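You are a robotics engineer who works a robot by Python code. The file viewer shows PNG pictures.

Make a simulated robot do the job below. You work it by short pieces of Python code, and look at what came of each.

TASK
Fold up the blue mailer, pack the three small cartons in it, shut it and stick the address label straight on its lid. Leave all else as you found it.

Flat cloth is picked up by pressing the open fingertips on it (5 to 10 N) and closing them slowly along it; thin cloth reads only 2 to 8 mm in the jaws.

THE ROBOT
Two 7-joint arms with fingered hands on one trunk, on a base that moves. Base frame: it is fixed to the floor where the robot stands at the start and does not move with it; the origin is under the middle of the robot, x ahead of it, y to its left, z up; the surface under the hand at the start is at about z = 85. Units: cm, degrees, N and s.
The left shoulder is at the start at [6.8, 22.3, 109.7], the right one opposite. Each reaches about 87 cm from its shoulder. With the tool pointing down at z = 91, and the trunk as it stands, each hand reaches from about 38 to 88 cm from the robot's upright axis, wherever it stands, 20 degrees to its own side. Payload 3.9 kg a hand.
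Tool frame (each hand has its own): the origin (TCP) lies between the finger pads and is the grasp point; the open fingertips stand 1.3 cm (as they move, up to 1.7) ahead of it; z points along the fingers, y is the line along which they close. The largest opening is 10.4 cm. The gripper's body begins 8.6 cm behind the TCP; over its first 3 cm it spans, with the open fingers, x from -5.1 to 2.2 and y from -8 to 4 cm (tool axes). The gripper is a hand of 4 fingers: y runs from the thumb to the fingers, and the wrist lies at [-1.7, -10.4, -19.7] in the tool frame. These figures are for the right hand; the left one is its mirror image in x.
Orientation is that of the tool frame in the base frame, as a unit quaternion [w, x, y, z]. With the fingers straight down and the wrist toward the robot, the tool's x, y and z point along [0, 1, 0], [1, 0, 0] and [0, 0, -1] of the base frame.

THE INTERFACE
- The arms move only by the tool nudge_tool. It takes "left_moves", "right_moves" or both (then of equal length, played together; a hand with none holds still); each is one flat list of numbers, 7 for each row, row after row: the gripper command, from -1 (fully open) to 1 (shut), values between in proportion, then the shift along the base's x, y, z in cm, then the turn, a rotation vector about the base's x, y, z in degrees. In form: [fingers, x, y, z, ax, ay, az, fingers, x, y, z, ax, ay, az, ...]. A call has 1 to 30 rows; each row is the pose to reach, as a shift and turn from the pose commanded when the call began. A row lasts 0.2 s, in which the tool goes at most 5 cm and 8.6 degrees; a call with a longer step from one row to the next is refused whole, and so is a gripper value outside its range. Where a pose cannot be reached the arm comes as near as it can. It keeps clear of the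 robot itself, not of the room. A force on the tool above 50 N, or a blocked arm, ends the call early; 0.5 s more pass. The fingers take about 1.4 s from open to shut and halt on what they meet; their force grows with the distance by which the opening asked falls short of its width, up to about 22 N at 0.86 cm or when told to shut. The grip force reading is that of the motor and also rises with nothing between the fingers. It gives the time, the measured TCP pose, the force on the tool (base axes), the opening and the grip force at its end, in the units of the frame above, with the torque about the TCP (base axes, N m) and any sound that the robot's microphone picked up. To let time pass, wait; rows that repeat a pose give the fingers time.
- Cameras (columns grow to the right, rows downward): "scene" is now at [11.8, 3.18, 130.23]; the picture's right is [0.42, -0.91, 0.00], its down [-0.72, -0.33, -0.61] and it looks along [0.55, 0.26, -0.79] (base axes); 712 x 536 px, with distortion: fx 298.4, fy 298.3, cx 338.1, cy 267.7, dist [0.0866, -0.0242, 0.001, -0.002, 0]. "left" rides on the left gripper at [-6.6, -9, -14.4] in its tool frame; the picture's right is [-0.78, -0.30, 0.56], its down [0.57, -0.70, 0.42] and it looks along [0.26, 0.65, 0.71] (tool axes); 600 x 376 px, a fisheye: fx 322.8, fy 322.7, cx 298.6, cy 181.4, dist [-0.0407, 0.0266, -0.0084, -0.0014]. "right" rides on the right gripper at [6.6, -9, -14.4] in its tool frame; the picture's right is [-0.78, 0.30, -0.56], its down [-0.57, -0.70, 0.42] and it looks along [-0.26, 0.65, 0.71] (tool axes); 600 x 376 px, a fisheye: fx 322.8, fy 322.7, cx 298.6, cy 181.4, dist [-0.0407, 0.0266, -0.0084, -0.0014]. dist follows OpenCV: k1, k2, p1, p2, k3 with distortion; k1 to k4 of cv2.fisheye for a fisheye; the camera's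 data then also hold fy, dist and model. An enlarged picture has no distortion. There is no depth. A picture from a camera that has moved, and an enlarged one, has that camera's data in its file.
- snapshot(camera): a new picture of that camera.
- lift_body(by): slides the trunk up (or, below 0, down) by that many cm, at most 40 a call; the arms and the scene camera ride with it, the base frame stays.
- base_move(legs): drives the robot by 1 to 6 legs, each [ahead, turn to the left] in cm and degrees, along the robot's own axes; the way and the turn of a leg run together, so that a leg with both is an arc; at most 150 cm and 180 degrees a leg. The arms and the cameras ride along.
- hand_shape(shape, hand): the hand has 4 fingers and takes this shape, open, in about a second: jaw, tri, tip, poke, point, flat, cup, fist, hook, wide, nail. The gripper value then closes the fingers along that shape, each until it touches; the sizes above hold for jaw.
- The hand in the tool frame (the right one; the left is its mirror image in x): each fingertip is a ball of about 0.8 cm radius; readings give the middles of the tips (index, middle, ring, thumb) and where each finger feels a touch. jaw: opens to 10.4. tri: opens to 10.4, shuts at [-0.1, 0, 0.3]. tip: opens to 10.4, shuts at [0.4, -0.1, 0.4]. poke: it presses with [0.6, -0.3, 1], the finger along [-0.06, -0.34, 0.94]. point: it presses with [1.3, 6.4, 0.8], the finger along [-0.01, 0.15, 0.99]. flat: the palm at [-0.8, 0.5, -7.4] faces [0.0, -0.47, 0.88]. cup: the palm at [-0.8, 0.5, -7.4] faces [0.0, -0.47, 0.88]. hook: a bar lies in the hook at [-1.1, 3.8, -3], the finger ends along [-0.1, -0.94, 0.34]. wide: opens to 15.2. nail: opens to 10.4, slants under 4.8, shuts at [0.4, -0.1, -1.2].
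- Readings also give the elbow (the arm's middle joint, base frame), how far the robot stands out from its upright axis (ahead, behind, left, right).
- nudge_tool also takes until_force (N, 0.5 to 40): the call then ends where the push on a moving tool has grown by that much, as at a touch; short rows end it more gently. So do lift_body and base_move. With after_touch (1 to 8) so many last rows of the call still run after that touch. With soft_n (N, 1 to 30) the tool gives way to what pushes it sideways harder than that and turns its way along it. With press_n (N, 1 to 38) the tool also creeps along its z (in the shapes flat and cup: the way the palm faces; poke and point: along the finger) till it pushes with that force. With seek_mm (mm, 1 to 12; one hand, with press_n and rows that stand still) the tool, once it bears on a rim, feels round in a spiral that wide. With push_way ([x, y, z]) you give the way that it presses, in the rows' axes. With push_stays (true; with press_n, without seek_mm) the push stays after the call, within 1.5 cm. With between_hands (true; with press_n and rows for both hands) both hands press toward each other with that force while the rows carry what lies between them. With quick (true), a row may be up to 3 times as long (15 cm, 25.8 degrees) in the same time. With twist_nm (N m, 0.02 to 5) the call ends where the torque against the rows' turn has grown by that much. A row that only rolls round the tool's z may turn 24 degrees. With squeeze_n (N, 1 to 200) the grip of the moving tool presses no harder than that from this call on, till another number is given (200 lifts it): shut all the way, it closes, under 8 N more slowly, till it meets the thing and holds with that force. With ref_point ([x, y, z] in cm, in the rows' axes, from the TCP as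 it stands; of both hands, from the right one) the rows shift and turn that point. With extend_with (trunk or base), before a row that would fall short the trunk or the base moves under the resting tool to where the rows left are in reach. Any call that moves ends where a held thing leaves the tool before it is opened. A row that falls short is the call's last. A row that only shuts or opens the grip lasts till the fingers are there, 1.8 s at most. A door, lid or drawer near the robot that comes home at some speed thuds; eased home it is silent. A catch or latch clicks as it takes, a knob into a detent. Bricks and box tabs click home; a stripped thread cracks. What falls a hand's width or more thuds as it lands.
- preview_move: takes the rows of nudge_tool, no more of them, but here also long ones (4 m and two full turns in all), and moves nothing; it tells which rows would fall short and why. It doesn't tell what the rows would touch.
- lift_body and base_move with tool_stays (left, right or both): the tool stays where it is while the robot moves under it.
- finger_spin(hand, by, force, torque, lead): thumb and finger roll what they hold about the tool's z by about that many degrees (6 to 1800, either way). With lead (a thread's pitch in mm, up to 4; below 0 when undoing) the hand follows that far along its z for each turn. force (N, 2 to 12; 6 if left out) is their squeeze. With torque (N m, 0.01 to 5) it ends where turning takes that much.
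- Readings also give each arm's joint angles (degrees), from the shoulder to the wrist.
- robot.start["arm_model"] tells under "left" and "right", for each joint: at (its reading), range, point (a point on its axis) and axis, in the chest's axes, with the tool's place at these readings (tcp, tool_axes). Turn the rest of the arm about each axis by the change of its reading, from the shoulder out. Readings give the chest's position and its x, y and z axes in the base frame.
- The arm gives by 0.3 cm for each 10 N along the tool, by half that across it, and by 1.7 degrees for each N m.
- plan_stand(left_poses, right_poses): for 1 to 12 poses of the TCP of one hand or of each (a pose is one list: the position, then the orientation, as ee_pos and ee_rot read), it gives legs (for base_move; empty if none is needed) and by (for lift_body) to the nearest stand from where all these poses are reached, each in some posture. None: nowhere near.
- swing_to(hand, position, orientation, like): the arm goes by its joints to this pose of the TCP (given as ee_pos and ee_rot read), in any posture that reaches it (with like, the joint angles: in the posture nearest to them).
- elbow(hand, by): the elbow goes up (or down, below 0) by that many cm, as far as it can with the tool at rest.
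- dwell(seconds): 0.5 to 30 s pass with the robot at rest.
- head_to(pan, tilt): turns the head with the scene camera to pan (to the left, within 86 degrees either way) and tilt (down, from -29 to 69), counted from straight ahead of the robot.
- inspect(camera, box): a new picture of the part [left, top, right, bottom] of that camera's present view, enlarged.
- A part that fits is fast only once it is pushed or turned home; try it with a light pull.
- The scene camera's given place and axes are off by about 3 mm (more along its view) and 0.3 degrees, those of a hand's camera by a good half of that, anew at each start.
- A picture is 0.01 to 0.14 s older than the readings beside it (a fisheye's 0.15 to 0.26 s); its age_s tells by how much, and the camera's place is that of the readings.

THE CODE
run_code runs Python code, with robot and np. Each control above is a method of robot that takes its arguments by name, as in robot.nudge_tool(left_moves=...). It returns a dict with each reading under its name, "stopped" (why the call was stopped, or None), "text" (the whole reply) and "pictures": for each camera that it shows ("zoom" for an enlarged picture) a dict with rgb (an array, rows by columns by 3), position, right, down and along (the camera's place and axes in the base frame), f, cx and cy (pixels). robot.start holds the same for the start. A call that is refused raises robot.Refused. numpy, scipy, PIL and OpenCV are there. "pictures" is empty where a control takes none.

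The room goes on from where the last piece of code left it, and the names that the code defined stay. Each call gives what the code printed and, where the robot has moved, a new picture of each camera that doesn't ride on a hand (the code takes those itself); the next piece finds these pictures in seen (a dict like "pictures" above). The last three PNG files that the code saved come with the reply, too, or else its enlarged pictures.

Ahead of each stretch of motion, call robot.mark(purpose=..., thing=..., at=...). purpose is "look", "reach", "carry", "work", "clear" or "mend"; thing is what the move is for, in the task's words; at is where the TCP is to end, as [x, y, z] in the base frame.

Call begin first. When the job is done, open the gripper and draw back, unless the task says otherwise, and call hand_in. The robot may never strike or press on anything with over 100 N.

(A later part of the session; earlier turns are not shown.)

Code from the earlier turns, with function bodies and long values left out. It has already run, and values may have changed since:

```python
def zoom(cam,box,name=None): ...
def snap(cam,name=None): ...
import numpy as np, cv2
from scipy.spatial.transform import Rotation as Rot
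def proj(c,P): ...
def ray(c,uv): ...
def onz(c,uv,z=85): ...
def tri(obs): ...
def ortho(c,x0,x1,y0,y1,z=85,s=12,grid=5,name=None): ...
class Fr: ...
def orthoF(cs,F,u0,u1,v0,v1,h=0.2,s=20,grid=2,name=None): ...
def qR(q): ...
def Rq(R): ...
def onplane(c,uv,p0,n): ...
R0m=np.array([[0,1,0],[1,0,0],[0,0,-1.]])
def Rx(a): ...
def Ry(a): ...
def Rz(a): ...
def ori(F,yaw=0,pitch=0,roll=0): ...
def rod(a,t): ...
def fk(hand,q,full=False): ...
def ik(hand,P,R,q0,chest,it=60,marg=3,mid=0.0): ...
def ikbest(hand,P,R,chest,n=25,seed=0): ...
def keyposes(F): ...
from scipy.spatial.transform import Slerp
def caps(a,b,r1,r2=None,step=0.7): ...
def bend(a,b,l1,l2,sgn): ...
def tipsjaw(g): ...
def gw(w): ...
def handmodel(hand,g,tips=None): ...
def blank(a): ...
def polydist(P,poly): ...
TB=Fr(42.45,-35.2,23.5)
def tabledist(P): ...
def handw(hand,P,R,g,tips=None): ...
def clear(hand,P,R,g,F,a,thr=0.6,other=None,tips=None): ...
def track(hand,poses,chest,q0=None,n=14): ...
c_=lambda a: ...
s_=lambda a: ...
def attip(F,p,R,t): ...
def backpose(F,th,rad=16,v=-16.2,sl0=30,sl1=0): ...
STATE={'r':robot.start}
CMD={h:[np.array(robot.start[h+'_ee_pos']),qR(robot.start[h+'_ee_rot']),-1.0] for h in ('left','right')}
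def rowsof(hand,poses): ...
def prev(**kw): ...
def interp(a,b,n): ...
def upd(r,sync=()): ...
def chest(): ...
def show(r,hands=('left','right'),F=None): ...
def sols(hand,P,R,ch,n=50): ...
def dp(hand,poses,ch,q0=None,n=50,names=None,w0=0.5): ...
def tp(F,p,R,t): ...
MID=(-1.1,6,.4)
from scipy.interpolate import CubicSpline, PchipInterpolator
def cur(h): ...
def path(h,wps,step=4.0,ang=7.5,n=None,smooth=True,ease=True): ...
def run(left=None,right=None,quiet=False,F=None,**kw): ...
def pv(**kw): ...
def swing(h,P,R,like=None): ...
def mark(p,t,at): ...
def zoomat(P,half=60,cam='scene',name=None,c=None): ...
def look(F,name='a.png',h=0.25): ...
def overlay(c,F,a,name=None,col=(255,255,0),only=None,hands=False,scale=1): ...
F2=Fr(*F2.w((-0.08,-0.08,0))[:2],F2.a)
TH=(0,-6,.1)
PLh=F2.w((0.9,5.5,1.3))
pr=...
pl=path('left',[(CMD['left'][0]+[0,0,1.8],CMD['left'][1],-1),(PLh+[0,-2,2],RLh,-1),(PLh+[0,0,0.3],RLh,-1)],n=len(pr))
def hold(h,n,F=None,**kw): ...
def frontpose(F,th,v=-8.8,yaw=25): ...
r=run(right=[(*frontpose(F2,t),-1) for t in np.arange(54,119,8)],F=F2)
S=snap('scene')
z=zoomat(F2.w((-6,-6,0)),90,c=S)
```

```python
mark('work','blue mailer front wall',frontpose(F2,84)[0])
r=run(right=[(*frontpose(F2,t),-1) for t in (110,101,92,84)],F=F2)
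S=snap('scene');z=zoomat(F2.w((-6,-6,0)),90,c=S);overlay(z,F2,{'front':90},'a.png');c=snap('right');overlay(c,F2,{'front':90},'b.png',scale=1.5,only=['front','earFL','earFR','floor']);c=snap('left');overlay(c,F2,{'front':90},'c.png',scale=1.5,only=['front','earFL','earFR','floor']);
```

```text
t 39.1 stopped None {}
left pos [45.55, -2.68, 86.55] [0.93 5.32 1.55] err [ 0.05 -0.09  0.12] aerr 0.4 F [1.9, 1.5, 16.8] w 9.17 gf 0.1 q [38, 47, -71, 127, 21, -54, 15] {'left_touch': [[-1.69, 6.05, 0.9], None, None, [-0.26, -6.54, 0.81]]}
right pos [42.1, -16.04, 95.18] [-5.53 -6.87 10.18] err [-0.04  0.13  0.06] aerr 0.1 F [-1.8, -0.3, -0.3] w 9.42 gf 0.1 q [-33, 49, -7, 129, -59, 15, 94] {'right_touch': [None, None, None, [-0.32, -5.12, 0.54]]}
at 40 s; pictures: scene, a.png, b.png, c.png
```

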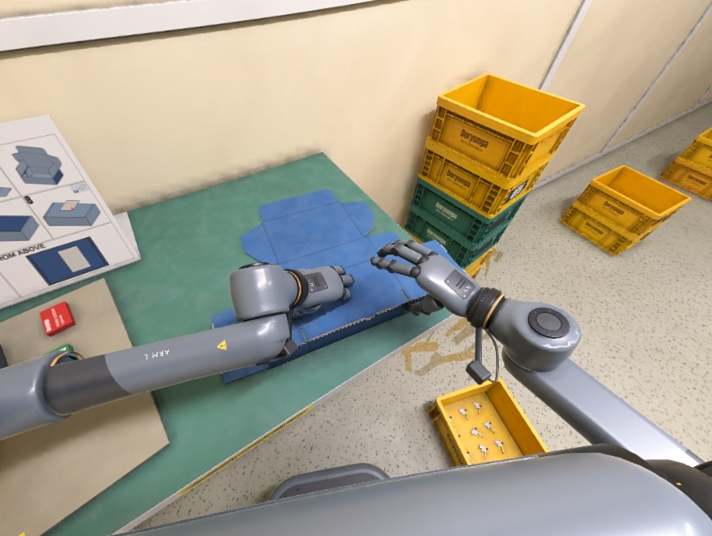

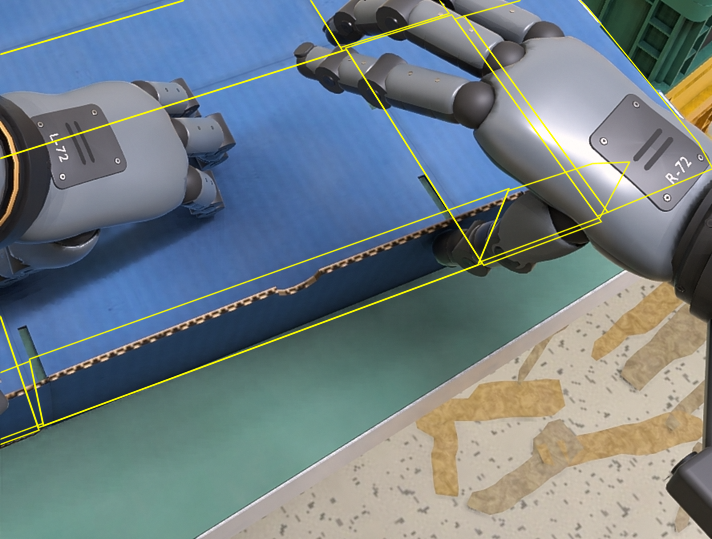

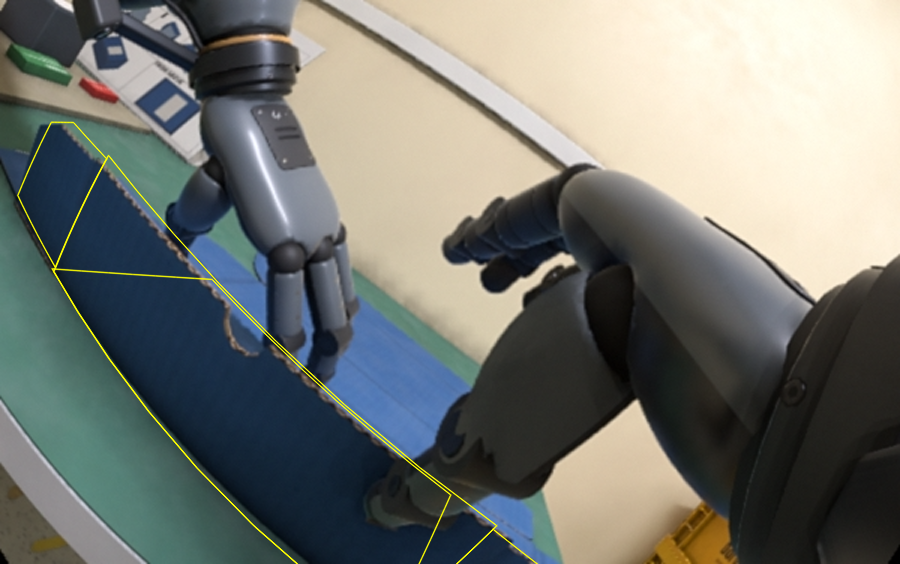

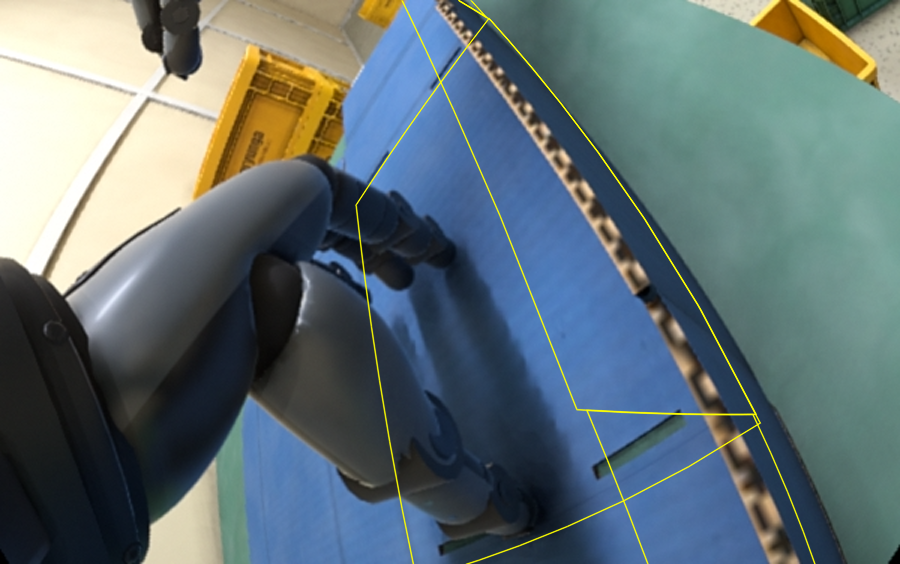

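```python
r=upd(robot.dwell(seconds=1.5));print({k:v for k,v in r.items() if 'force' in k or 'touch' in k or 'torque' in k or 'tips' in k})
def ang_from(c,F,uv,hinge,axis,rad):
    """angle of a point at radius rad about a hinge seen at pixel uv"""
    best=[]
    for th in np.arange(-20,200,0.5):
        if axis=='front': P=np.array([[-7.87-rad*c_(th),v,0.15+rad*s_(th)] for v in np.arange(-20,20,0.1)])
        elif axis=='back': P=np.array([[7.87+rad*c_(th),v,0.15+rad*s_(th)] for v in np.arange(-20,20,0.1)])
        d=np.linalg.norm(proj(c,F.w(P))-uv,axis=1);best.append((d.min(),th,P[d.argmin()][1]))
    return sorted(best)[0]
print(ang_from(z,F2,(200,322),None,'front',7.3),ang_from(z,F2,(400,240),None,'front',7.3))
print(ang_from(c,F2,(645/1.5,292/1.5),None,'front',7.3))
```

```text
{'left_contact_force': [1.6, -0.3, 17.3], 'left_mean force': [0.85, 0.7, 16.87], 'left_ft_torque': [-0.58, -0.01, -0.01], 'left_grip_force': 0.1, 'left_fingertips': [[-1.27, 5.55, 0.43], [1.13, 5.93, 0.36], [3.56, 6.01, 0.09], [0.02, -5.89, 0.0]], 'left_touch': [[-1.72, 6.01, 0.81], None, None, [-0.21, -6.45, 0.86]], 'right_contact_force': [-1.2, -1.1, 0.3], 'right_mean force': [-1.47, -0.9, 0.14], 'right_ft_torque': [-0.02, 0.05, 0.0], 'right_grip_force': 0.1, 'right_fingertips': [[1.27, 5.88, 0.25], [-1.11, 5.95, 0.4], [-3.57, 5.96, -0.02], [0.07, -5.61, 0.16]], 'right_touch': [None, None, None, [-0.23, -5.03, 0.48]]}
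(np.float64(0.6499577881341356), np.float64(81.5), np.float64(4.400000000000347)) (np.float64(0.6165437951591151), np.float64(85.0), np.float64(-5.799999999999798))
(np.float64(1.0269394936380554), np.float64(79.0), np.float64(11.200000000000443))
at 44 s; pictures: scene
```

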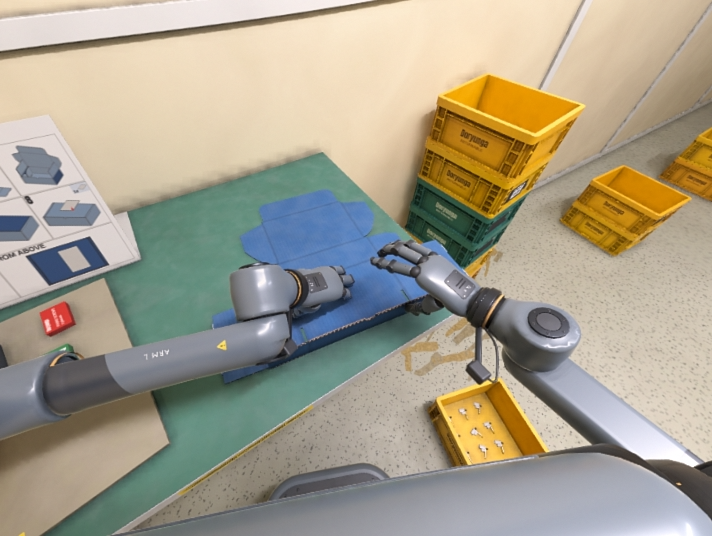

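```python
F2=Fr(*F2.w((0.15,0.1,0))[:2],F2.a+0.8)
r=STATE['r'];upd(r,('left',))
PL,RLc,_=cur('left');piv=PL+RLc@np.array([-0.7,0,0.2])
ax=F2.d((0,1,0))
def rotabout(P,R,piv,ax,a): M=rod(np.array(ax,float),np.radians(a));return piv+M@(P-piv),M@R
pl=[(*rotabout(PL,RLc,piv+F2.d((0.8*np.radians(a),0,0))*0,ax,a),-1) for a in (5,11,17,22)]
pl=[(p[0]+F2.d((0.8*np.radians(a),0,0)),p[1],-1) for p,a in zip(pl,(5,11,17,22))]
print(F2.l(pl[-1][0]),np.round(F2.R.T@pl[-1][1],2))
def fp2(F,th,pitch,yaw,v=-8.9,rad=5.9):
    R=ori(F,yaw,pitch);return attip(F,(-7.87-rad*c_(th)-0.9*s_(th),v,0.1+rad*s_(th)-0.9*c_(th)),R,(0,-5.7,.15)),R
ths=np.arange(90,147,8)
over=[(*fp2(F2,t,np.interp(t,[84,146],[44,28]),np.interp(t,[84,146],[24,12])),-1) for t in ths]
OL=handw('left',*pl[-1])
for t,p in zip(ths,over): print(t,clear('right',*p,F2,{'front':t},other=OL),clear('left',*pl[-1],F2,{'front':t},thr=0.8))
pv(left=pl,right=over)
```

```text
[1.27359007 5.20265073 1.29892918] [[ 1.    0.09 -0.03]
 [ 0.08 -1.   -0.03]
 [-0.04  0.02 -1.  ]]
90 ['front/thumb 0.2'] ['floor/middle 0.0', 'sideL/thumb 0.5', 'table/middle 0.2']
98 ['front/thumb 0.2'] ['floor/middle 0.0', 'sideL/thumb 0.5', 'table/middle 0.2']
106 ['front/thumb 0.2'] ['floor/middle 0.0', 'sideL/thumb 0.5', 'table/middle 0.2']
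114 ['front/thumb 0.2'] ['floor/middle 0.0', 'sideL/thumb 0.5', 'table/middle 0.2']
122 ['front/thumb 0.2'] ['floor/middle 0.0', 'sideL/thumb 0.5', 'table/middle 0.2']
130 ['front/thumb 0.1'] ['floor/middle 0.0', 'sideL/thumb 0.5', 'table/middle 0.2']
138 ['front/thumb 0.1'] ['floor/middle 0.0', 'sideL/thumb 0.5', 'table/middle 0.2']
146 ['front/thumb 0.1'] ['floor/middle 0.0', 'sideL/thumb 0.5', 'table/middle 0.2']
left 4 ['every row is in reach']
right 8 ['every row is in reach']
at 46 s; pictures: scene
```

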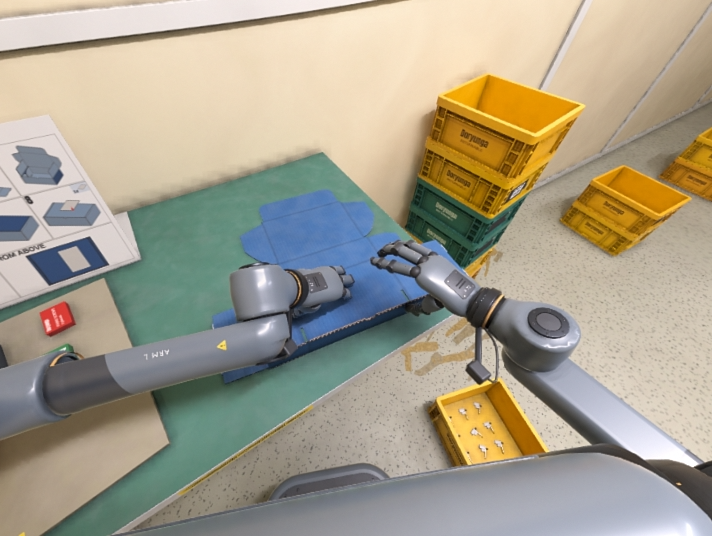

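```python
mark('work','blue mailer front wall',over[-1][0])
r=run(left=pl,press_n=14,push_way=[0,0,-1],push_stays=True,F=F2)
r=run(right=over,F=F2)
S=snap('scene');z=zoomat(F2.w((-3,-4,0)),80,c=S);overlay(z,F2,{'front':142},'a.png');c=snap('right');overlay(c,F2,{'front':142},'b.png',scale=1.5,only=['front','earFL','earFR','floor']);
```

```text
t 46.9 stopped None {}
left pos [45.88, -2.63, 86.28] [1.18 5.18 1.28] err [0. 0. 0.] aerr 0.0 F [-1.1, 1.1, 15.3] w 9.17 gf 0.1 q [46, 49, -65, 120, 59, -50, 6] {'left_touch': [[-1.09, 4.92, 1.18], [1.58, 6.32, 1.19], None, [-0.13, -5.85, 0.95]]}
right pos [42.05, -16.06, 95.19] [-5.83 -6.89 10.19] err [-0.09  0.11  0.07] aerr 0.3 F [-0.1, 0.0, -0.1] w 9.24 gf 0.0 q [-33, 49, -7, 129, -59, 15, 94] {'right_touch': [None, None, None, [-0.19, -5.13, 0.45]]}
t 49.0 stopped None {}
left pos [45.92, -2.57, 86.47] [1.24 5.23 1.47] err [0.04 0.06 0.19] aerr 0.4 F [0.8, 0.8, 14.3] w 9.26 gf 0.1 q [45, 48, -65, 120, 58, -50, 6] {'left_touch': [None, [1.6, 6.5, 1.24], None, [-0.26, -6.17, 0.94]]}
right pos [48.77, -15.24, 92.35] [ 0.88 -7.75  7.35] err [-0.5  -0.01  0.4 ] aerr 0.8 F [-6.4, 2.0, 7.1] w 9.19 gf 0.0 q [17, 85, -58, 131, -26, -28, 98] {'right_touch': [None, None, None, [-0.24, -5.92, 0.78]]}
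at 49 s; pictures: scene, a.png, b.png
```

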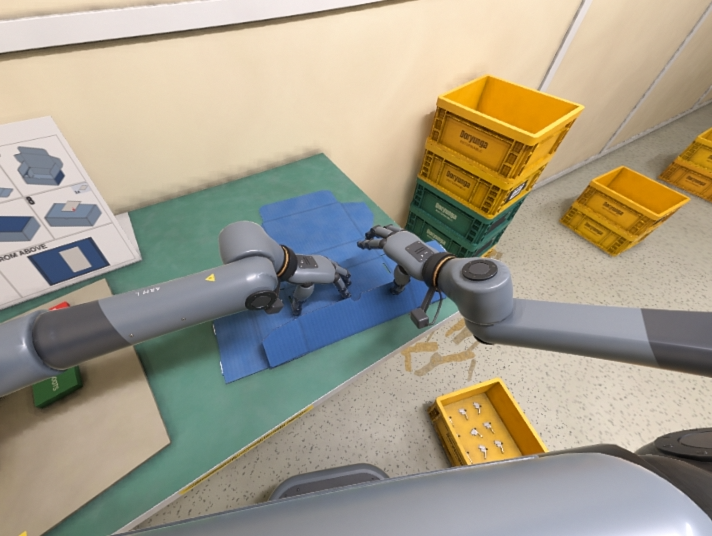

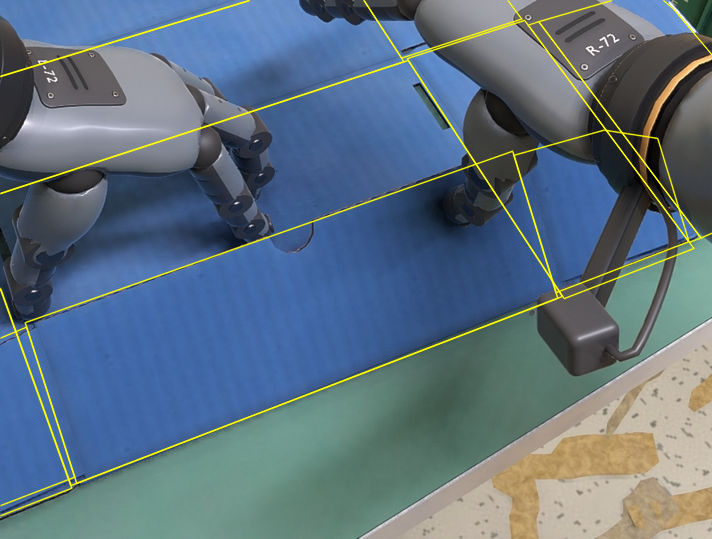

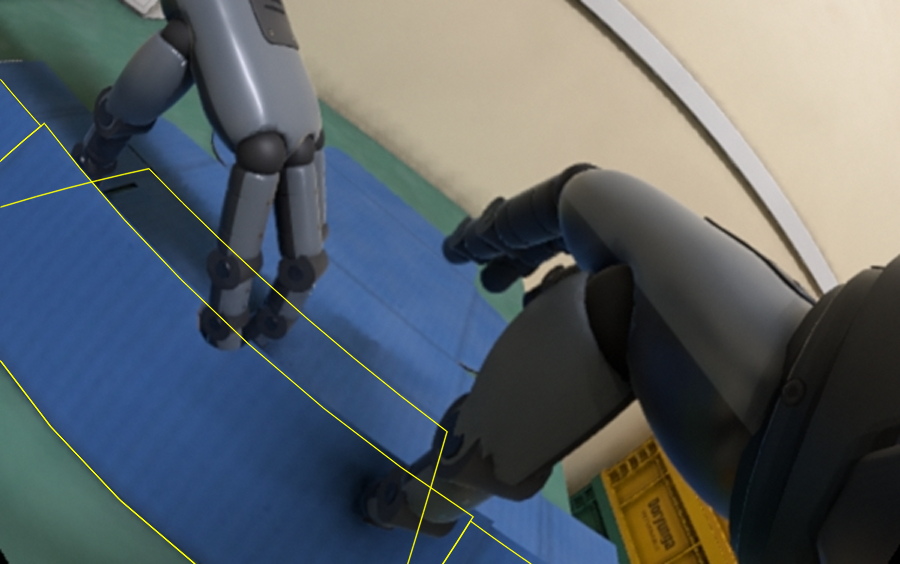

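```python
ths=[138,128,118,108,98,88,80]
bk=[(*fp2(F2,t,np.interp(t,[80,146],[20,28]),np.interp(t,[80,146],[2,12])),-1) for t in ths]
mark('work','blue mailer front wall',bk[-1][0])
r=run(right=bk,F=F2)
S=snap('scene');z=zoomat(F2.w((-3,-4,0)),80,c=S);overlay(z,F2,{'front':90},'a.png');c=snap('left');overlay(c,F2,{'front':90},'b.png',scale=1.5,only=['front','earFL','earFR','floor']);
```

```text
t 52.5 stopped None {}
left pos [46.04, -2.56, 86.33] [1.36 5.21 1.33] err [0.16 0.07 0.05] aerr 0.4 F [0.0, -0.8, 13.5] w 9.11 gf 0.0 q [46, 48, -65, 120, 59, -50, 6] {'left_touch': [None, [1.55, 6.29, 1.16], None, [-0.18, -6.18, 0.9]]}
right pos [43.71, -17.53, 92.89] [-4.59 -8.73  7.89] err [-0.1  -0.04  0.05] aerr 0.2 F [0.2, 0.3, 0.6] w 9.66 gf 0.1 q [81, 97, -129, 144, -29, -43, 117] {'right_touch': [None, None, None, [0.05, -4.89, -1.1]]}
at 53 s; pictures: scene, a.png, b.png
```

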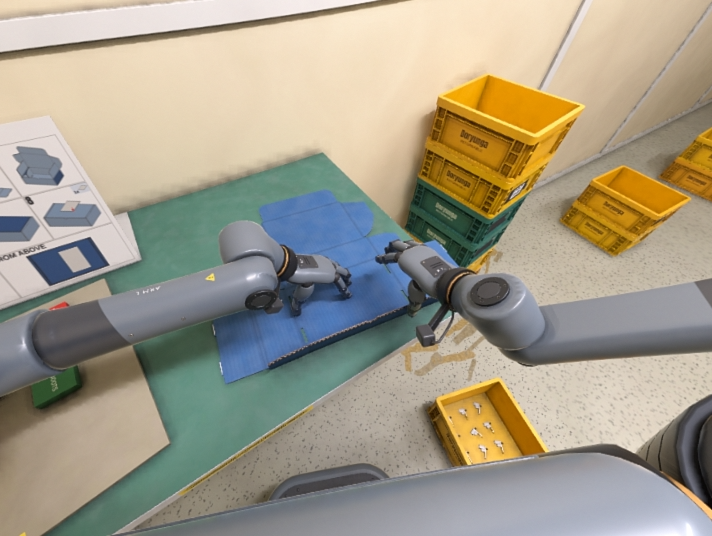

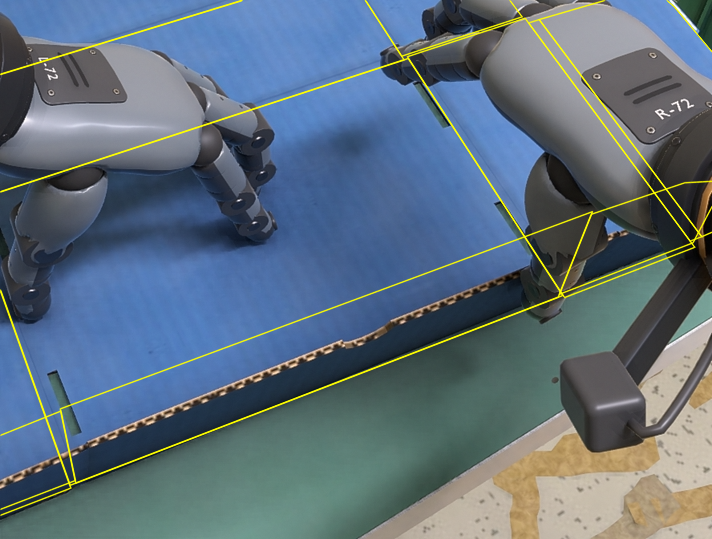

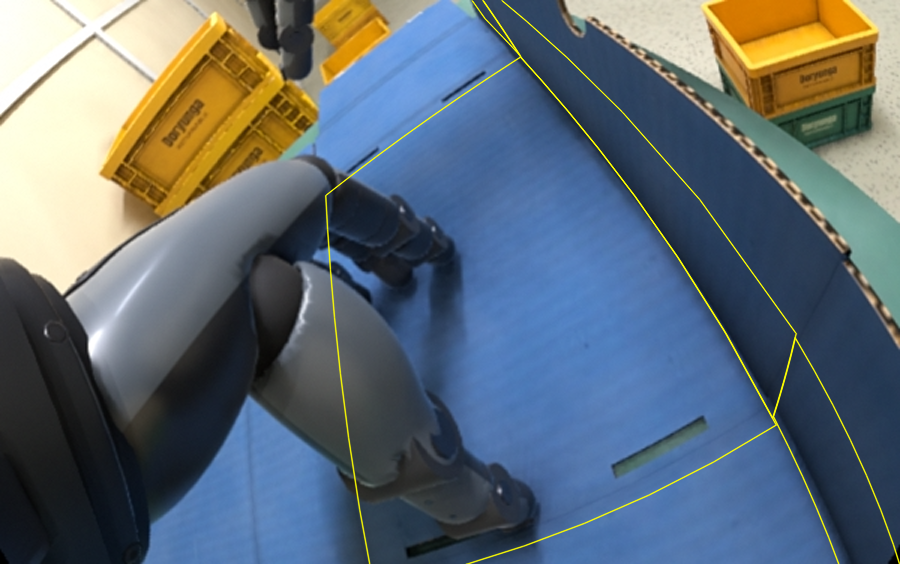

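```python
print(ang_from(z,F2,(200,395),None,'front',7.3),ang_from(z,F2,(450,300),None,'front',7.3))
print(ang_from(c,F2,(848/1.5,255/1.5),None,'front',7.3))
r=upd(robot.dwell(seconds=1.0));print({k:v for k,v in r.items() if 'force' in k or 'touch' in k or 'torque' in k or 'tips' in k or 'elbow' in k})
```

```text
(np.float64(0.23289845466784173), np.float64(78.5), np.float64(6.700000000000379)) (np.float64(0.7250671096947666), np.float64(78.5), np.float64(-4.299999999999777))
(np.float64(1.3234932921835374), np.float64(75.0), np.float64(11.300000000000445))
{'left_contact_force': [-2.0, 0.3, 13.6], 'left_mean force': [-0.88, 0.36, 14.56], 'left_ft_torque': [-0.61, -0.4, 0.0], 'left_grip_force': 0.0, 'left_fingertips': [[-1.25, 5.7, 0.25], [1.07, 5.94, 0.39], [3.56, 6.01, 0.09], [-0.15, -5.63, 0.14]], 'left_touch': [None, [1.57, 6.32, 1.16], None, [-0.27, -6.28, 0.9]], 'left_elbow': [28.07, 39.52, 107.32], 'right_contact_force': [-0.5, -0.8, -0.5], 'right_mean force': [-0.27, -0.07, 0.12], 'right_ft_torque': [0.0, 0.04, -0.02], 'right_grip_force': 0.2, 'right_fingertips': [[1.27, 5.88, 0.25], [-1.11, 5.95, 0.4], [-3.57, 5.96, -0.02], [-0.02, -6.01, 0.11]], 'right_elbow': [16.09, -49.44, 126.78]}
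at 56 s; pictures: scene
```

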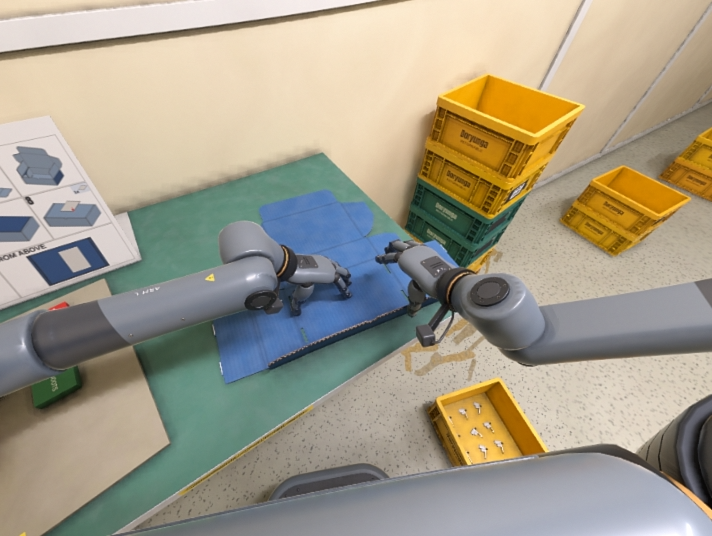

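```python
IDX=np.array([1.25,5.9,.27])
def backpose(F,th,beta=12,rl=7.7,v=-15.7,sl0=35,sl1=0):
    b=beta*min(1,max(th,0)/35);a=th+b;sl=np.interp(th,[0,100],[sl0,sl1]);R=F.R@Ry(-a)@Rz(-sl)@Ry(90)@Rx(90)@R0m
    return F.w((7.87+7.28*c_(th)+rl*c_(a),v,0.15+7.28*s_(th)+rl*s_(a)))-R@np.array([0,0,.35]),R
def earpt(k,s,phi,r=5.5,hh=4.0,lean=13,off=0.95):
    """centre of a tip on the outer face of an ear; k=+1 back, -1 front; s=+1 left, -1 right"""
    up=np.array([k*s_(lean),0,c_(lean)]);out=np.array([k*c_(lean),0,-s_(lean)]);side=np.array([0,s,0.])
    e=side*c_(phi)-out*s_(phi);n=out*c_(phi)+side*s_(phi)
    return np.array([k*7.87,s*11.95,0.1])+up*hh+e*r+n*off
def sidept(s,th,r=13.6,off=0.95): return np.array([0,s*(12.22+r*c_(th)+off*s_(th)),0.1+r*s_(th)-off*c_(th)])
def rollpt(s,ph,r=5.8,off=0.95):
    o=np.array([0,s*(12.22-0.67*s_(ph/2)),7.38+0.67*c_(ph/2)])
    return o+np.array([0,-s*(r*s_(ph)-off*c_(ph)),r*c_(ph)+off*s_(ph)])
def plan_all(F):
    seq=[(F.w((-9,-6,5.3)),ori(F,0,-13))]+[backpose(F,t) for t in (0,60,115)]
    seq+=[tp(F,earpt(-1,-1,0),ori(F,10,5,30),(0,-3.8,.2)),tp(F,earpt(1,-1,0),ori(F,0,0,35),(1,3.8,.35)),tp(F,earpt(1,-1,113),ori(F,0,0,35),(1,3.8,.35))]
    seq+=[tp(F,sidept(-1,-8),ori(F,85,28),MID),tp(F,sidept(-1,90),ori(F,90,20),MID),(F.w((0,-12,3)),ori(F,90,0))]
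    return seq,'pinch b0 b60 b115 earF earB earB113 s0 s90 sP'.split()
ch=chest()
for F in (Fr(45,-11.5,-8),Fr(44.5,-13,-15)):
    print('---',F.o,F.a,'corner',np.round(F.l(TB.o),1),'floor corners in table frame',np.round(TB.l(F.w([(-7.87,-12.2,0),(-7.87,12.2,0),(7.87,-12.2,0)]))[:,:2],1).tolist())
    print(clear('right',*backpose(F,0),0,F,{'front':77},thr=1.5))
    seq,nm=plan_all(F);Q=dp('right',seq,ch,np.array(STATE['r']['right_joint angles']),names=nm,n=40)
```

```text
--- [ 45.  -11.5  85. ] -8 corner [  0.8 -23.8   0. ] floor corners in table frame [[-1.3, 14.4], [11.5, 35.2], [12.1, 6.2]]
['earBR/palm 0.9', 'table/ring 1.0']
pinch [55, 85, -67, 141, -123, 73, -97] pen 88 [ 20. -48. 122.]
b0 [19, 55, -32, 65, -58, 43, -82] pen 0 [ 17. -44. 104.]
b60 [3, 72, -35, 95, 23, 37, 150] pen 0 [ 10. -49. 110.]
b115 [-20, 43, -6, 95, -11, 63, 112] pen 0 [ -0. -41.  99.]
earF [-54, 78, 13, 124, -64, 16, 161] pen 41 [ -4. -49. 118.]
earB [-7, 97, -34, 112, -20, 5, 145] pen 0 [  8. -51. 121.]
earB113 [-20, 101, -26, 130, -18, -9, 143] pen 31 [  7. -51. 124.]
s0 [-5, 60, -13, 60, -47, 87, 59] pen 0 [  8. -47. 105.]
s90 [-7, 60, 8, 97, -63, 86, 98] pen 0 [  7. -48. 106.]
sP [7, 65, -16, 102, -82, 71, 111] pen 0 [ 12. -48. 107.]
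--- [ 44.5 -13.   85. ] -15 corner [  3.8 -22.    0. ] floor corners in table frame [[-3.0, 14.9], [12.2, 34.0], [9.3, 5.1]]
['earBR/palm 0.9']
pinch [120, 71, -133, 140, -119, 54, -68] pen 160 [ 26. -40. 137.]
b0 [80, 74, -124, 77, -146, -28, 59] pen 8 [ 26. -45. 124.]
b60 [42, 93, -83, 90, -124, -51, -38] pen 0 [ 15. -50. 122.]
b115 [32, 94, -87, 96, -121, -83, -103] pen 0 [ 13. -51. 121.]
earF [27, 123, -79, 133, -105, -15, -132] pen 97 [  6. -48. 133.]
earB [-28, 60, 11, 110, -96, 38, -162] pen 51 [ -2. -47. 107.]
earB113 [-33, 53, 13, 127, -116, 42, -145] pen 8 [ -5. -45. 105.]
s0 [-17, 46, 13, 68, -65, 91, 67] pen 0 [  2. -43. 101.]
s90 [-17, 56, 18, 104, -66, 84, 102] pen 0 [  2. -47. 105.]
sP [-4, 49, 2, 107, -97, 83, 116] pen 0 [  8. -44. 101.]
at 56 s; pictures: none, as the robot has not moved
```

```python
mark('reach','blue mailer front wall',F2.w((-8.5,-4,5.4)))
r=upd(robot.lift_body(by=6,tool_stays='both'));show(r);print(r.get('left_still pressing with'),r['chest position'])
upd(r,('left','right'))
F3=Fr(46.3,-12,-7)
def pinchpose(F): return F.w((-8.3,-5.5,5.3)),ori(F,0,2,8)
pr=path('right',[(F2.w((-6.3,-7.5,6.5)),ori(F2,0,11,4),-0.45),(*pinchpose(F2),0.4),(*pinchpose(F2),1)],step=1.5)
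def frI(Fa,Fb,t,piv=(-8.3,-5.5,0)):
    a=Fa.a+(Fb.a-Fa.a)*t;p=Fa.w(piv)*(1-t)+Fb.w(piv)*t;o=p-Rz(a)@np.array(piv,float);return Fr(o[0],o[1],a)
carry=[(*pinchpose(frI(F2,F3,t)),1) for t in np.arange(1,8)/7]
pv(right=pr+carry)
OL=handw('left',*cur('left'))
for p in pr: print(clear('right',*p,F2,{'front':80},other=OL))
```

```text
t 57.5 stopped None {}
left pos [46.06, -2.59, 86.35]  err [0.18 0.04 0.07] aerr 0.3 F [-0.2, 0.0, 14.3] w 9.13 gf 0.1 q [42, 45, -69, 113, 54, -45, 3] {'left_touch': [None, [1.57, 6.36, 1.17], None, [-0.18, -6.13, 0.84]]}
right pos [43.69, -17.38, 92.75]  err [-0.12  0.11 -0.09] aerr 0.3 F [-0.2, -1.0, -1.0] w 9.66 gf 0.0 q [75, 87, -130, 134, -38, -47, 127] {}
14 [-0.18, 0.09, 125.67]
right 14 ['every row is in reach']
['front/thumbM 0.4']
[]
[]
[]
[]
['front/thumb 0.1']
['front/thumb -0.4']
at 58 s; pictures: scene
```

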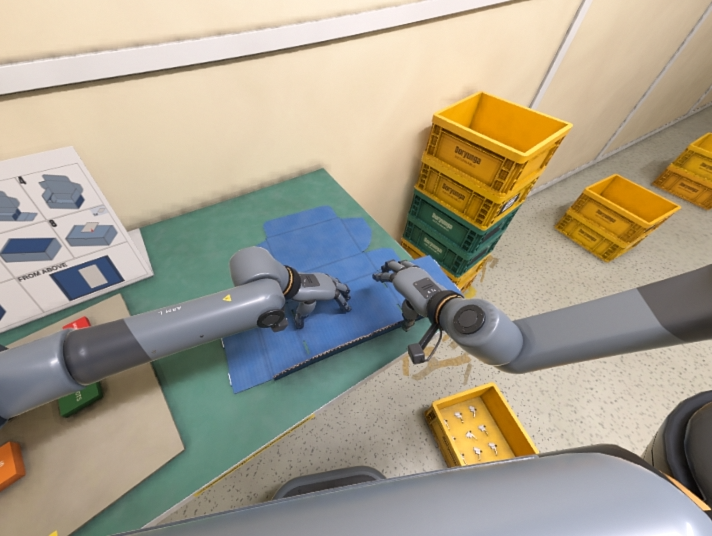

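```python
mark('reach','blue mailer front wall',pinchpose(F2)[0])
r=run(right=pr+[pr[-1]],F=F2)
print(r['right_fingertips'])
RLh=ori(F3,-80,2,28);PLh=F3.w((-1.0,5.5,1.35))
for th in (90,115): 
    print(clear('left',PLh,RLh,-1,F3,{'front':77,'back':th,'lid':18},thr=1.0),clear('right',*backpose(F3,th),1,F3,{'front':77,'back':th,'lid':12},other=handw('left',PLh,RLh,-1),thr=1.5))
s=np.arange(1,11)/10;s=s-0.6*np.sin(2*np.pi*s)/(2*np.pi)
Pl,Rl,_=cur('left')
pl=[(Pl+[0,0,1.5],Rl,-1)]+[(p[0]+[0,0,1.8],p[1],-1) for p in interp((Pl,Rl),(PLh,RLh),10)]
carry=[cur('right')]+[(*pinchpose(frI(F2,F3,t)),1) for t in s]
pv(left=pl,right=carry)
for a,b,t in zip(pl[1:],carry[1:],s): print(clear('left',*a,frI(F2,F3,t),{'front':88},other=handw('right',*b),thr=1.0))
```

```text
t 60.9 stopped None {}
left pos [46.03, -2.53, 86.36] [1.35 5.24 1.36] err [-0.03  0.06  0.01] aerr 0.2 F [-1.5, 1.0, 15.3] w 9.06 gf 0.1 q [42, 45, -69, 113, 54, -45, 3] {'left_mean force': [-1.27, 1.28, 14.44], 'left_touch': [None, [1.62, 6.31, 1.17], None, [-0.19, -6.18, 0.87]]}
right pos [39.46, -15.43, 90.46] [-8.19 -5.65  5.46] err [ 0.14 -0.11  0.16] aerr 0.3 F [1.2, -0.9, 2.4] w 0.74 gf 21.6 q [74, 87, -126, 139, -12, -39, 114] {'right_mean force': [0.16, -0.48, 0.78], 'right_touch': [[0.71, 0.27, 0.42], [-1.06, 0.29, 0.27], [-3.01, 0.43, 0.05], [0.13, 0.07, 0.0]]}
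[[0.7, 0.79, 0.37], [-1.09, 0.85, 0.36], [-3.01, 0.85, 0.1], [-0.03, -0.64, 0.0]]
['floor/index -0.3', 'sideL/thumb 0.4', 'table/index -0.1'] ['flapR/index -0.1']
['floor/index -0.3', 'lid/wrist -0.6', 'tuck/wrist -0.5', 'flapL/wrist -0.6', 'sideL/thumb 0.4', 'table/index -0.1'] ['flapR/middle -0.1']
left 11 ['every row is in reach']
right 11 ['every row is in reach']
[]
[]
[]
[]
[]
[]
[]
[]
[]
[]
at 61 s; pictures: scene
```

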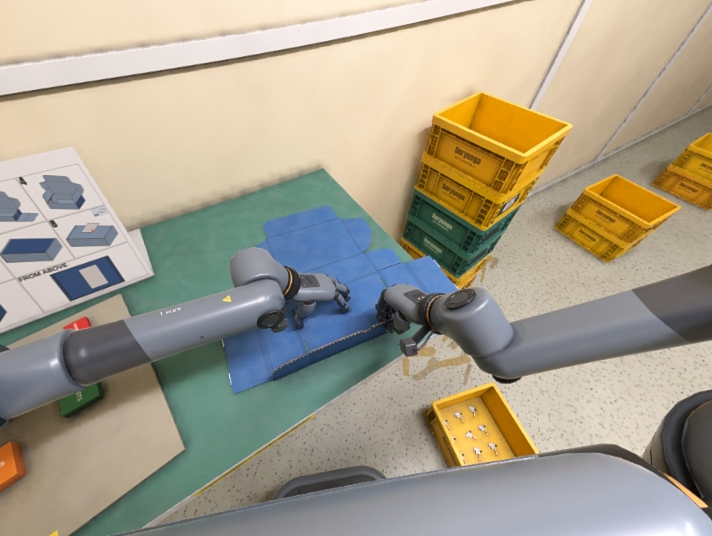

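```python
RLh=ori(F3,-72,3,30);PLh=F3.w((-1.3,5.0,1.45))
print(clear('left',PLh,RLh,-1,F3,{'front':77,'back':115,'lid':18},thr=1.0))
pl=[(Pl+[0,0,1.5],Rl,-1)]+[(p[0]+[0,0,1.8],p[1],-1) for p in interp((Pl,Rl),(PLh,RLh),10)]
carry=[cur('right')]+[(pinchpose(frI(F2,F3,t))[0]+[0,0,0.5*np.sin(np.pi*t)**0.5 if t<1 else 0.15],pinchpose(frI(F2,F3,t))[1],1) for t in s]
mark('carry','blue mailer',carry[-1][0])
r=run(left=pl,right=carry,F=F3)
Z=look(F3);overlay(Z[1],F3,{'front':86},'b.png',scale=1.5);
```

```text
['floor/index -0.1', 'lid/palm 0.5', 'tuck/wrist 0.3', 'flapL/wrist 1.0', 'sideL/thumb 0.9', 'table/index 0.1']
t 65.1 stopped None {}
left pos [45.38, -6.71, 87.38] [-1.56  5.14  2.38] err [-0.24  0.17 -0.87] aerr 1.8 F [-0.1, -0.2, 0.2] w 9.54 gf 0.1 q [35, 37, -77, 116, 5, -51, 11] {}
right pos [37.61, -16.51, 90.57] [-8.08 -5.54  5.57] err [ 0.22 -0.06  0.12] aerr 0.1 F [-0.1, 1.3, 2.9] w 0.64 gf 22.2 q [-19, 48, -37, 144, -8, -70, 66] {'right_touch': [[0.67, 0.14, 0.31], [-1.16, 0.37, 0.3], [-3.11, 0.58, 0.19], [0.14, -0.12, 0.04]]}
at 65 s; pictures: scene, a.png, b.png
```

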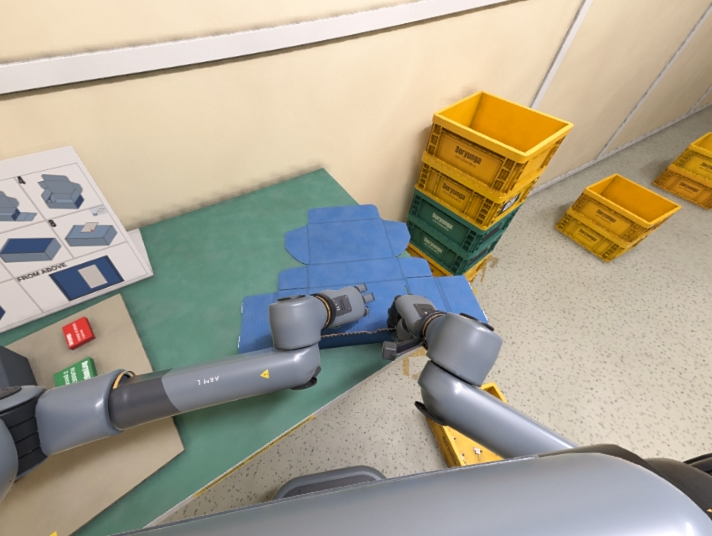

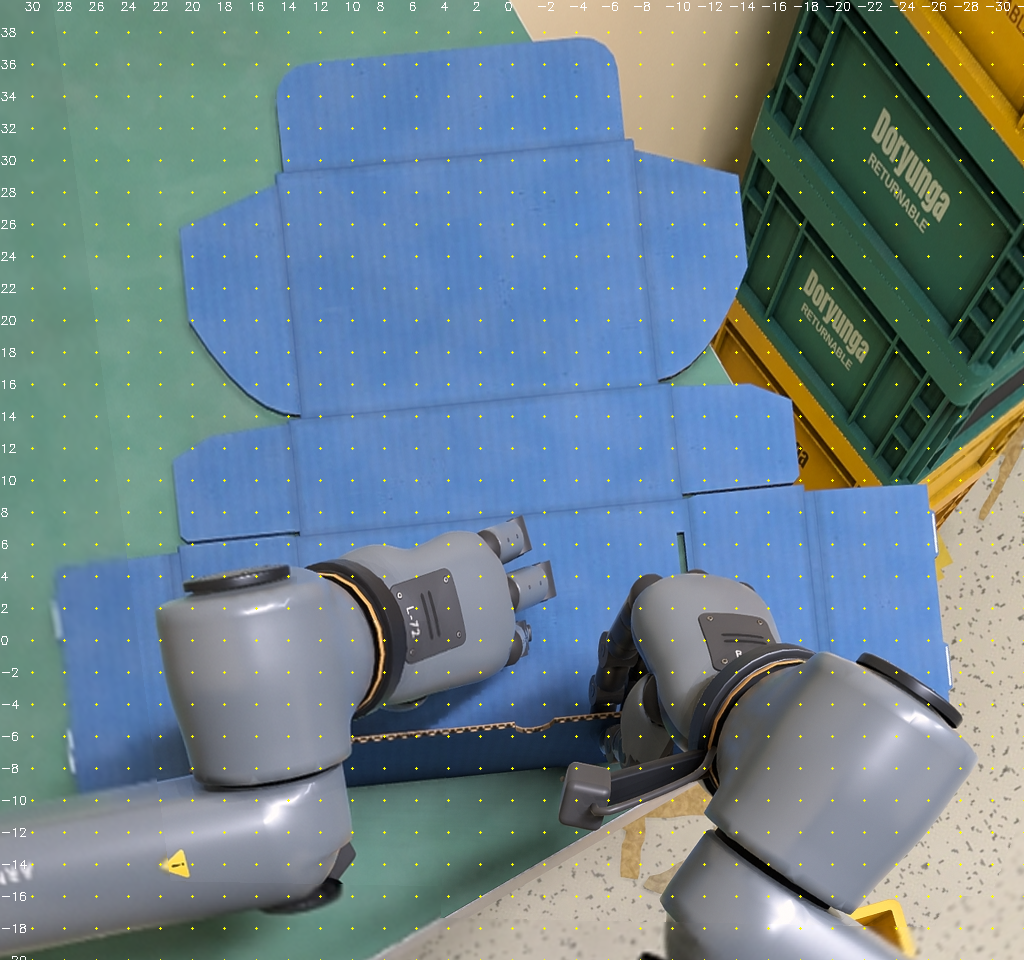

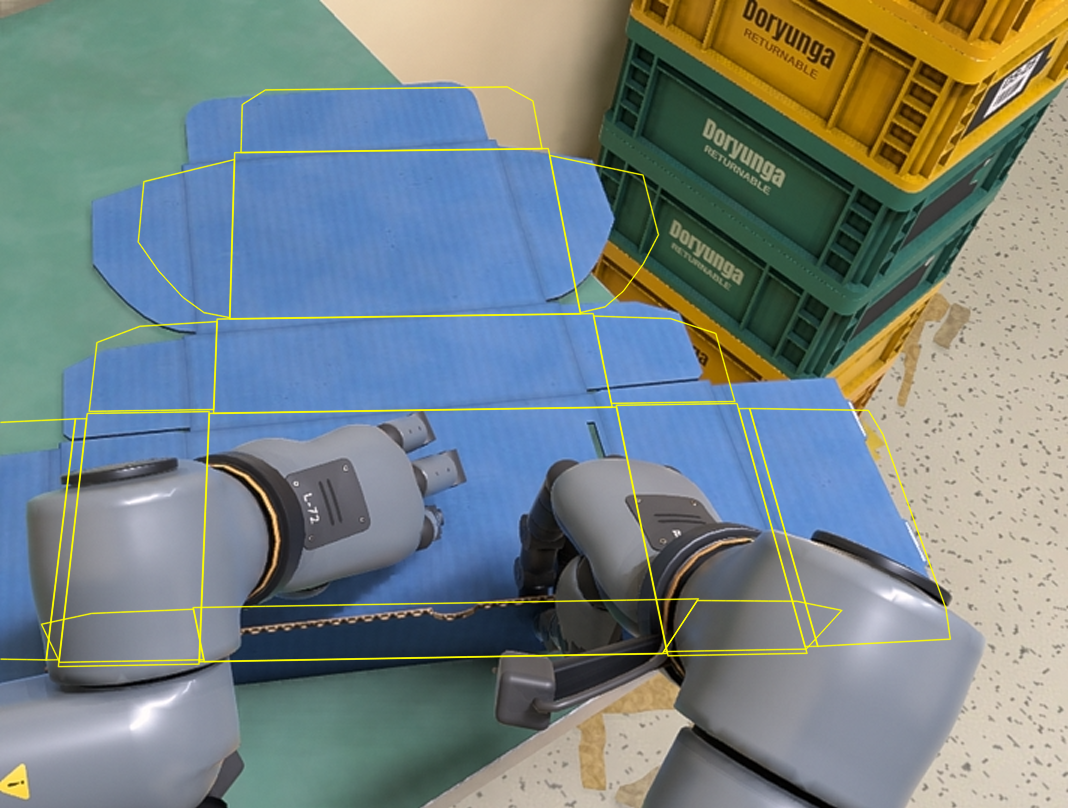

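```python
F4=Fr(*F3.w((-0.08,0.78,0))[:2],F3.a+5.15)
RLh=ori(F4,-72,3,30);PLh=F4.w((-1.3,4.8,1.45))
mark('work','blue mailer',PLh)
upd(STATE['r'],('left',))
r=run(left=path('left',[(PLh+[0,0,0.3],RLh,-1)],n=2)+[(PLh+[0,0,0.3],RLh,-1)]*3,press_n=17,push_way=[0,0,-1],push_stays=True,F=F4)
print(r['left_elbow'],r['left_fingertips'])
Pb,Rb=backpose(F4,0)
gB=gw(5.0)
pr=path('right',[(cur('right')[0]+[0,0,0.5],cur('right')[1],0.2),(F4.w((-7,-8,11)),ori(F4,5,5,15),gB),(F4.w((6,-22,11)),ori(F4,5,-10,55),gB),(Pb-Rb[:,2]*4.5+[0,0,0.8],Rb,gB),(Pb,Rb,gB)],step=3.5)
OL=handw('left',PLh,RLh,-1)
for p in pr: print(np.round(F4.l(p[0]),1),clear('right',*p,F4,{'front':80},other=OL,thr=1.0))
bp=[(*backpose(F4,t),1) for t in (20,40,60,80,100,116)]
pv(right=pr+bp)
```

```text
t 66.7 stopped None {}
left pos [45.11, -6.42, 86.27] [-1.36  4.75  1.27] err [0. 0. 0.] aerr 0.0 F [-0.6, 3.0, 16.0] w 9.35 gf 0.0 q [30, 35, -76, 114, -3, -50, 15] {'left_mean force': [-1.53, 2.58, 16.42], 'left_touch': [[-1.65, 6.16, 0.69], None, None, [-0.09, -6.01, 0.59]]}
right pos [37.41, -16.57, 90.53] [-8.73 -5.64  5.53] err [ 0.02 -0.12  0.08] aerr 0.3 F [0.1, -1.2, 1.1] w 0.55 gf 22.2 q [-19, 48, -37, 144, -8, -70, 66] {'right_mean force': [0.44, -0.49, 1.29], 'right_touch': [[0.66, 0.14, 0.27], [-1.24, 0.39, 0.28], [-3.14, 0.61, 0.24], [0.09, -0.12, 0.04]]}
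[22.92, 35.17, 104.39] [[-1.21, 5.73, 0.31], [1.07, 5.96, 0.42], [3.56, 6.01, 0.09], [0.15, -6.03, 0.04]]
[-8.8 -5.5  5.5] ['front/ring 0.0']
[-8.8 -5.5  5.5] ['front/ring 0.5']
[-8.8 -5.5  5.6] ['front/ring 0.9']
[-8.8 -5.5  5.8] []
[-8.7 -5.6  6.3] []
[-8.1 -6.5  8.8] []
[-7.1 -7.9 11. ] []
[-5.8 -9.6 11. ] []
[ -3.9 -12.2  11. ] []
[ -1.5 -15.2  11. ] []
[  1.2 -18.3  11. ] []
[  3.7 -20.8  11. ] []
[  5.8 -22.   11. ] []
[  7.3 -22.   10.9] []
[  8.6 -21.9  10.6] []
[  9.8 -21.8  10. ] []
[ 10.8 -21.7   9.4] []
[ 11.7 -21.6   8.5] []
[ 12.5 -21.5   7.6] []
[ 13.3 -21.4   6.7] []
[ 14.1 -21.2   5.8] []
[ 14.8 -21.    4.9] ['earBR/ring 0.7']
[ 15.6 -20.9   4.1] ['earBR/ring 0.3']
[ 16.4 -20.7   3.4] ['earBR/ring 0.6']
[ 17.1 -20.4   2.7] []
[ 17.9 -20.2   2.1] []
[ 18.7 -20.    1.6] []
[ 19.6 -19.8   1.2] []
[ 20.4 -19.4   0.8] []
[ 21.5 -17.9   0.5] []
[ 22.6 -16.    0.2] ['earBR/palm 0.9', 'table/ring 0.1']
right 30 ["right hand would fall short: row 6, 7, 8, 9 (row 6: the arm would meet the robot's body; short by 4.4 cm and 8.0 degrees; another posture of the arm reaches the last pose; with extend_with the robot looks for a place from which the rows are in reach)"]
at 67 s; pictures: scene
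```

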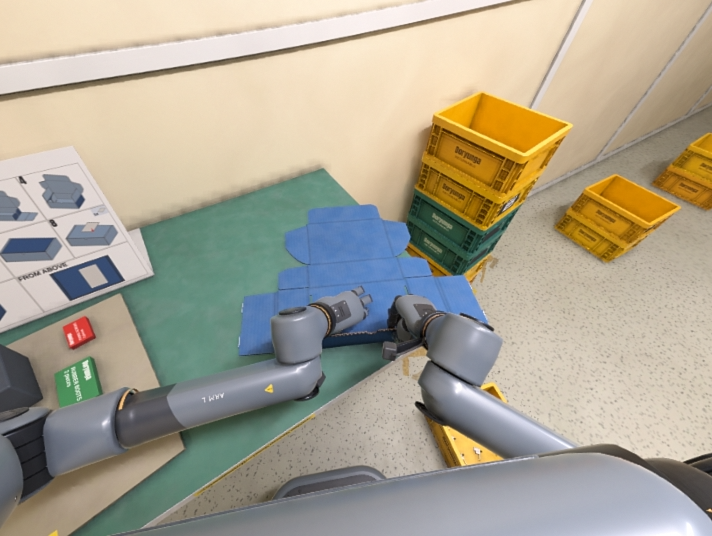

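```python
def backpose(F,th,beta=12,rl=9.3,v=-15.8,sl0=26,sl1=0):
    b=beta*min(1,max(th,0)/35);a=th+b;sl=np.interp(th,[0,100],[sl0,sl1]);R=F.R@Ry(-a)@Rz(-sl)@Ry(90)@Rx(90)@R0m
    return F.w((7.87+7.28*c_(th)+rl*c_(a),v,0.15+7.28*s_(th)+rl*s_(a)))-R@np.array([0,0,.35]),R
Pb,Rb=backpose(F4,0)
def path(h,wps,step=4.0,ang=7.8,n=None,smooth=True,ease=True,gstep=0.45):
    W=[cur(h)]+[(np.array(w[0],float),w[1],w[2] if len(w)>2 else None) for w in wps]
    for i in range(1,len(W)):
        if W[i][2] is None: W[i]=(W[i][0],W[i][1],W[i-1][2])
    d=[max(np.linalg.norm(b[0]-a[0])/step,np.degrees(Rot.from_matrix(b[1]@a[1].T).magnitude())/ang,abs(b[2]-a[2])/gstep,0.05) for a,b in zip(W[:-1],W[1:])]
    T=np.r_[0,np.cumsum(d)];Pp=np.array([w[0] for w in W])
    f=PchipInterpolator(T,Pp) if smooth and len(W)>2 else (lambda t:np.array([np.interp(t,T,Pp[:,k]) for k in range(3)]))
    sl=Slerp(T,Rot.from_matrix([w[1] for w in W]))
    m=n or max(1,int(np.ceil(T[-1])))
    while True:
        w=np.ones(m)
        if ease and m>3: w[0]=0.6;w[-1]=0.45;w[-2]=0.8
        s=np.cumsum(w)/w.sum()
        out=[(f(min(t,T[-1])),sl(min(t,T[-1])).as_matrix(),float(np.interp(t,T,[w_[2] for w_ in W]))) for t in s*T[-1]]
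        A=[W[0]]+out
        ok=all(np.linalg.norm(b[0]-a[0])<4.9 and np.degrees(Rot.from_matrix(b[1]@a[1].T).magnitude())<8.5 for a,b in zip(A[:-1],A[1:]))
        if ok or n: return out
        m+=1
pr=path('right',[(cur('right')[0]+[0,0,0.3],ori(F4,0,-2,8),0.2),(F4.w((-7.5,-7.5,10)),ori(F4,0,-16,18),gB),(F4.w((1,-16,11)),ori(F4,0,-22,35),gB),(F4.w((14,-24,7)),ori(F4,-10,-50,68),gB),(Pb-Rb[:,2]*4.5+[0,0,0.5],Rb,gB),(Pb,Rb,gB)],step=3.5)
print(len(pr))
for p in pr: print(np.round(F4.l(p[0]),1),clear('right',*p,F4,{'front':80},other=OL,thr=1.3))
bp=[(*backpose(F4,t),1) for t in (20,40,60,80,100,116)]
pv(right=pr+bp)
print(clear('right',*bp[-1],F4,{'front':77,'back':116,'lid':12},other=OL,thr=2))
```

```text
22
[-8.8 -5.5  5.5] ['front/ring 0.4']
[-8.8 -5.5  5.7] []
[-8.5 -6.   7.4] []
[-7.7 -7.2  9.8] []
[-6.1 -9.1 10.4] []
[ -3.3 -12.1  10.8] []
[ -0.2 -15.   11. ] []
[  2.3 -17.   10.9] []
[  4.7 -18.9  10.6] []
[  7.1 -20.7   9.9] []
[  9.4 -22.3   9.1] []
[ 11.5 -23.4   8.2] []
[ 13.4 -24.    7.3] []
[ 15.  -23.9   6.5] []
[ 16.3 -23.7   5.5] []
[ 17.5 -23.3   4.4] []
[ 18.6 -22.8   3.3] []
[ 19.7 -22.1   2.2] []
[ 20.9 -21.2   1.3] []
[ 22.3 -20.2   0.7] []
[ 23.6 -17.9   0.3] []
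[ 24.3 -16.1   0.2] ['table/ring 1.2']
right 28 ['every row is in reach']
['flapR/index -0.1']
at 69 s; pictures: scene
```

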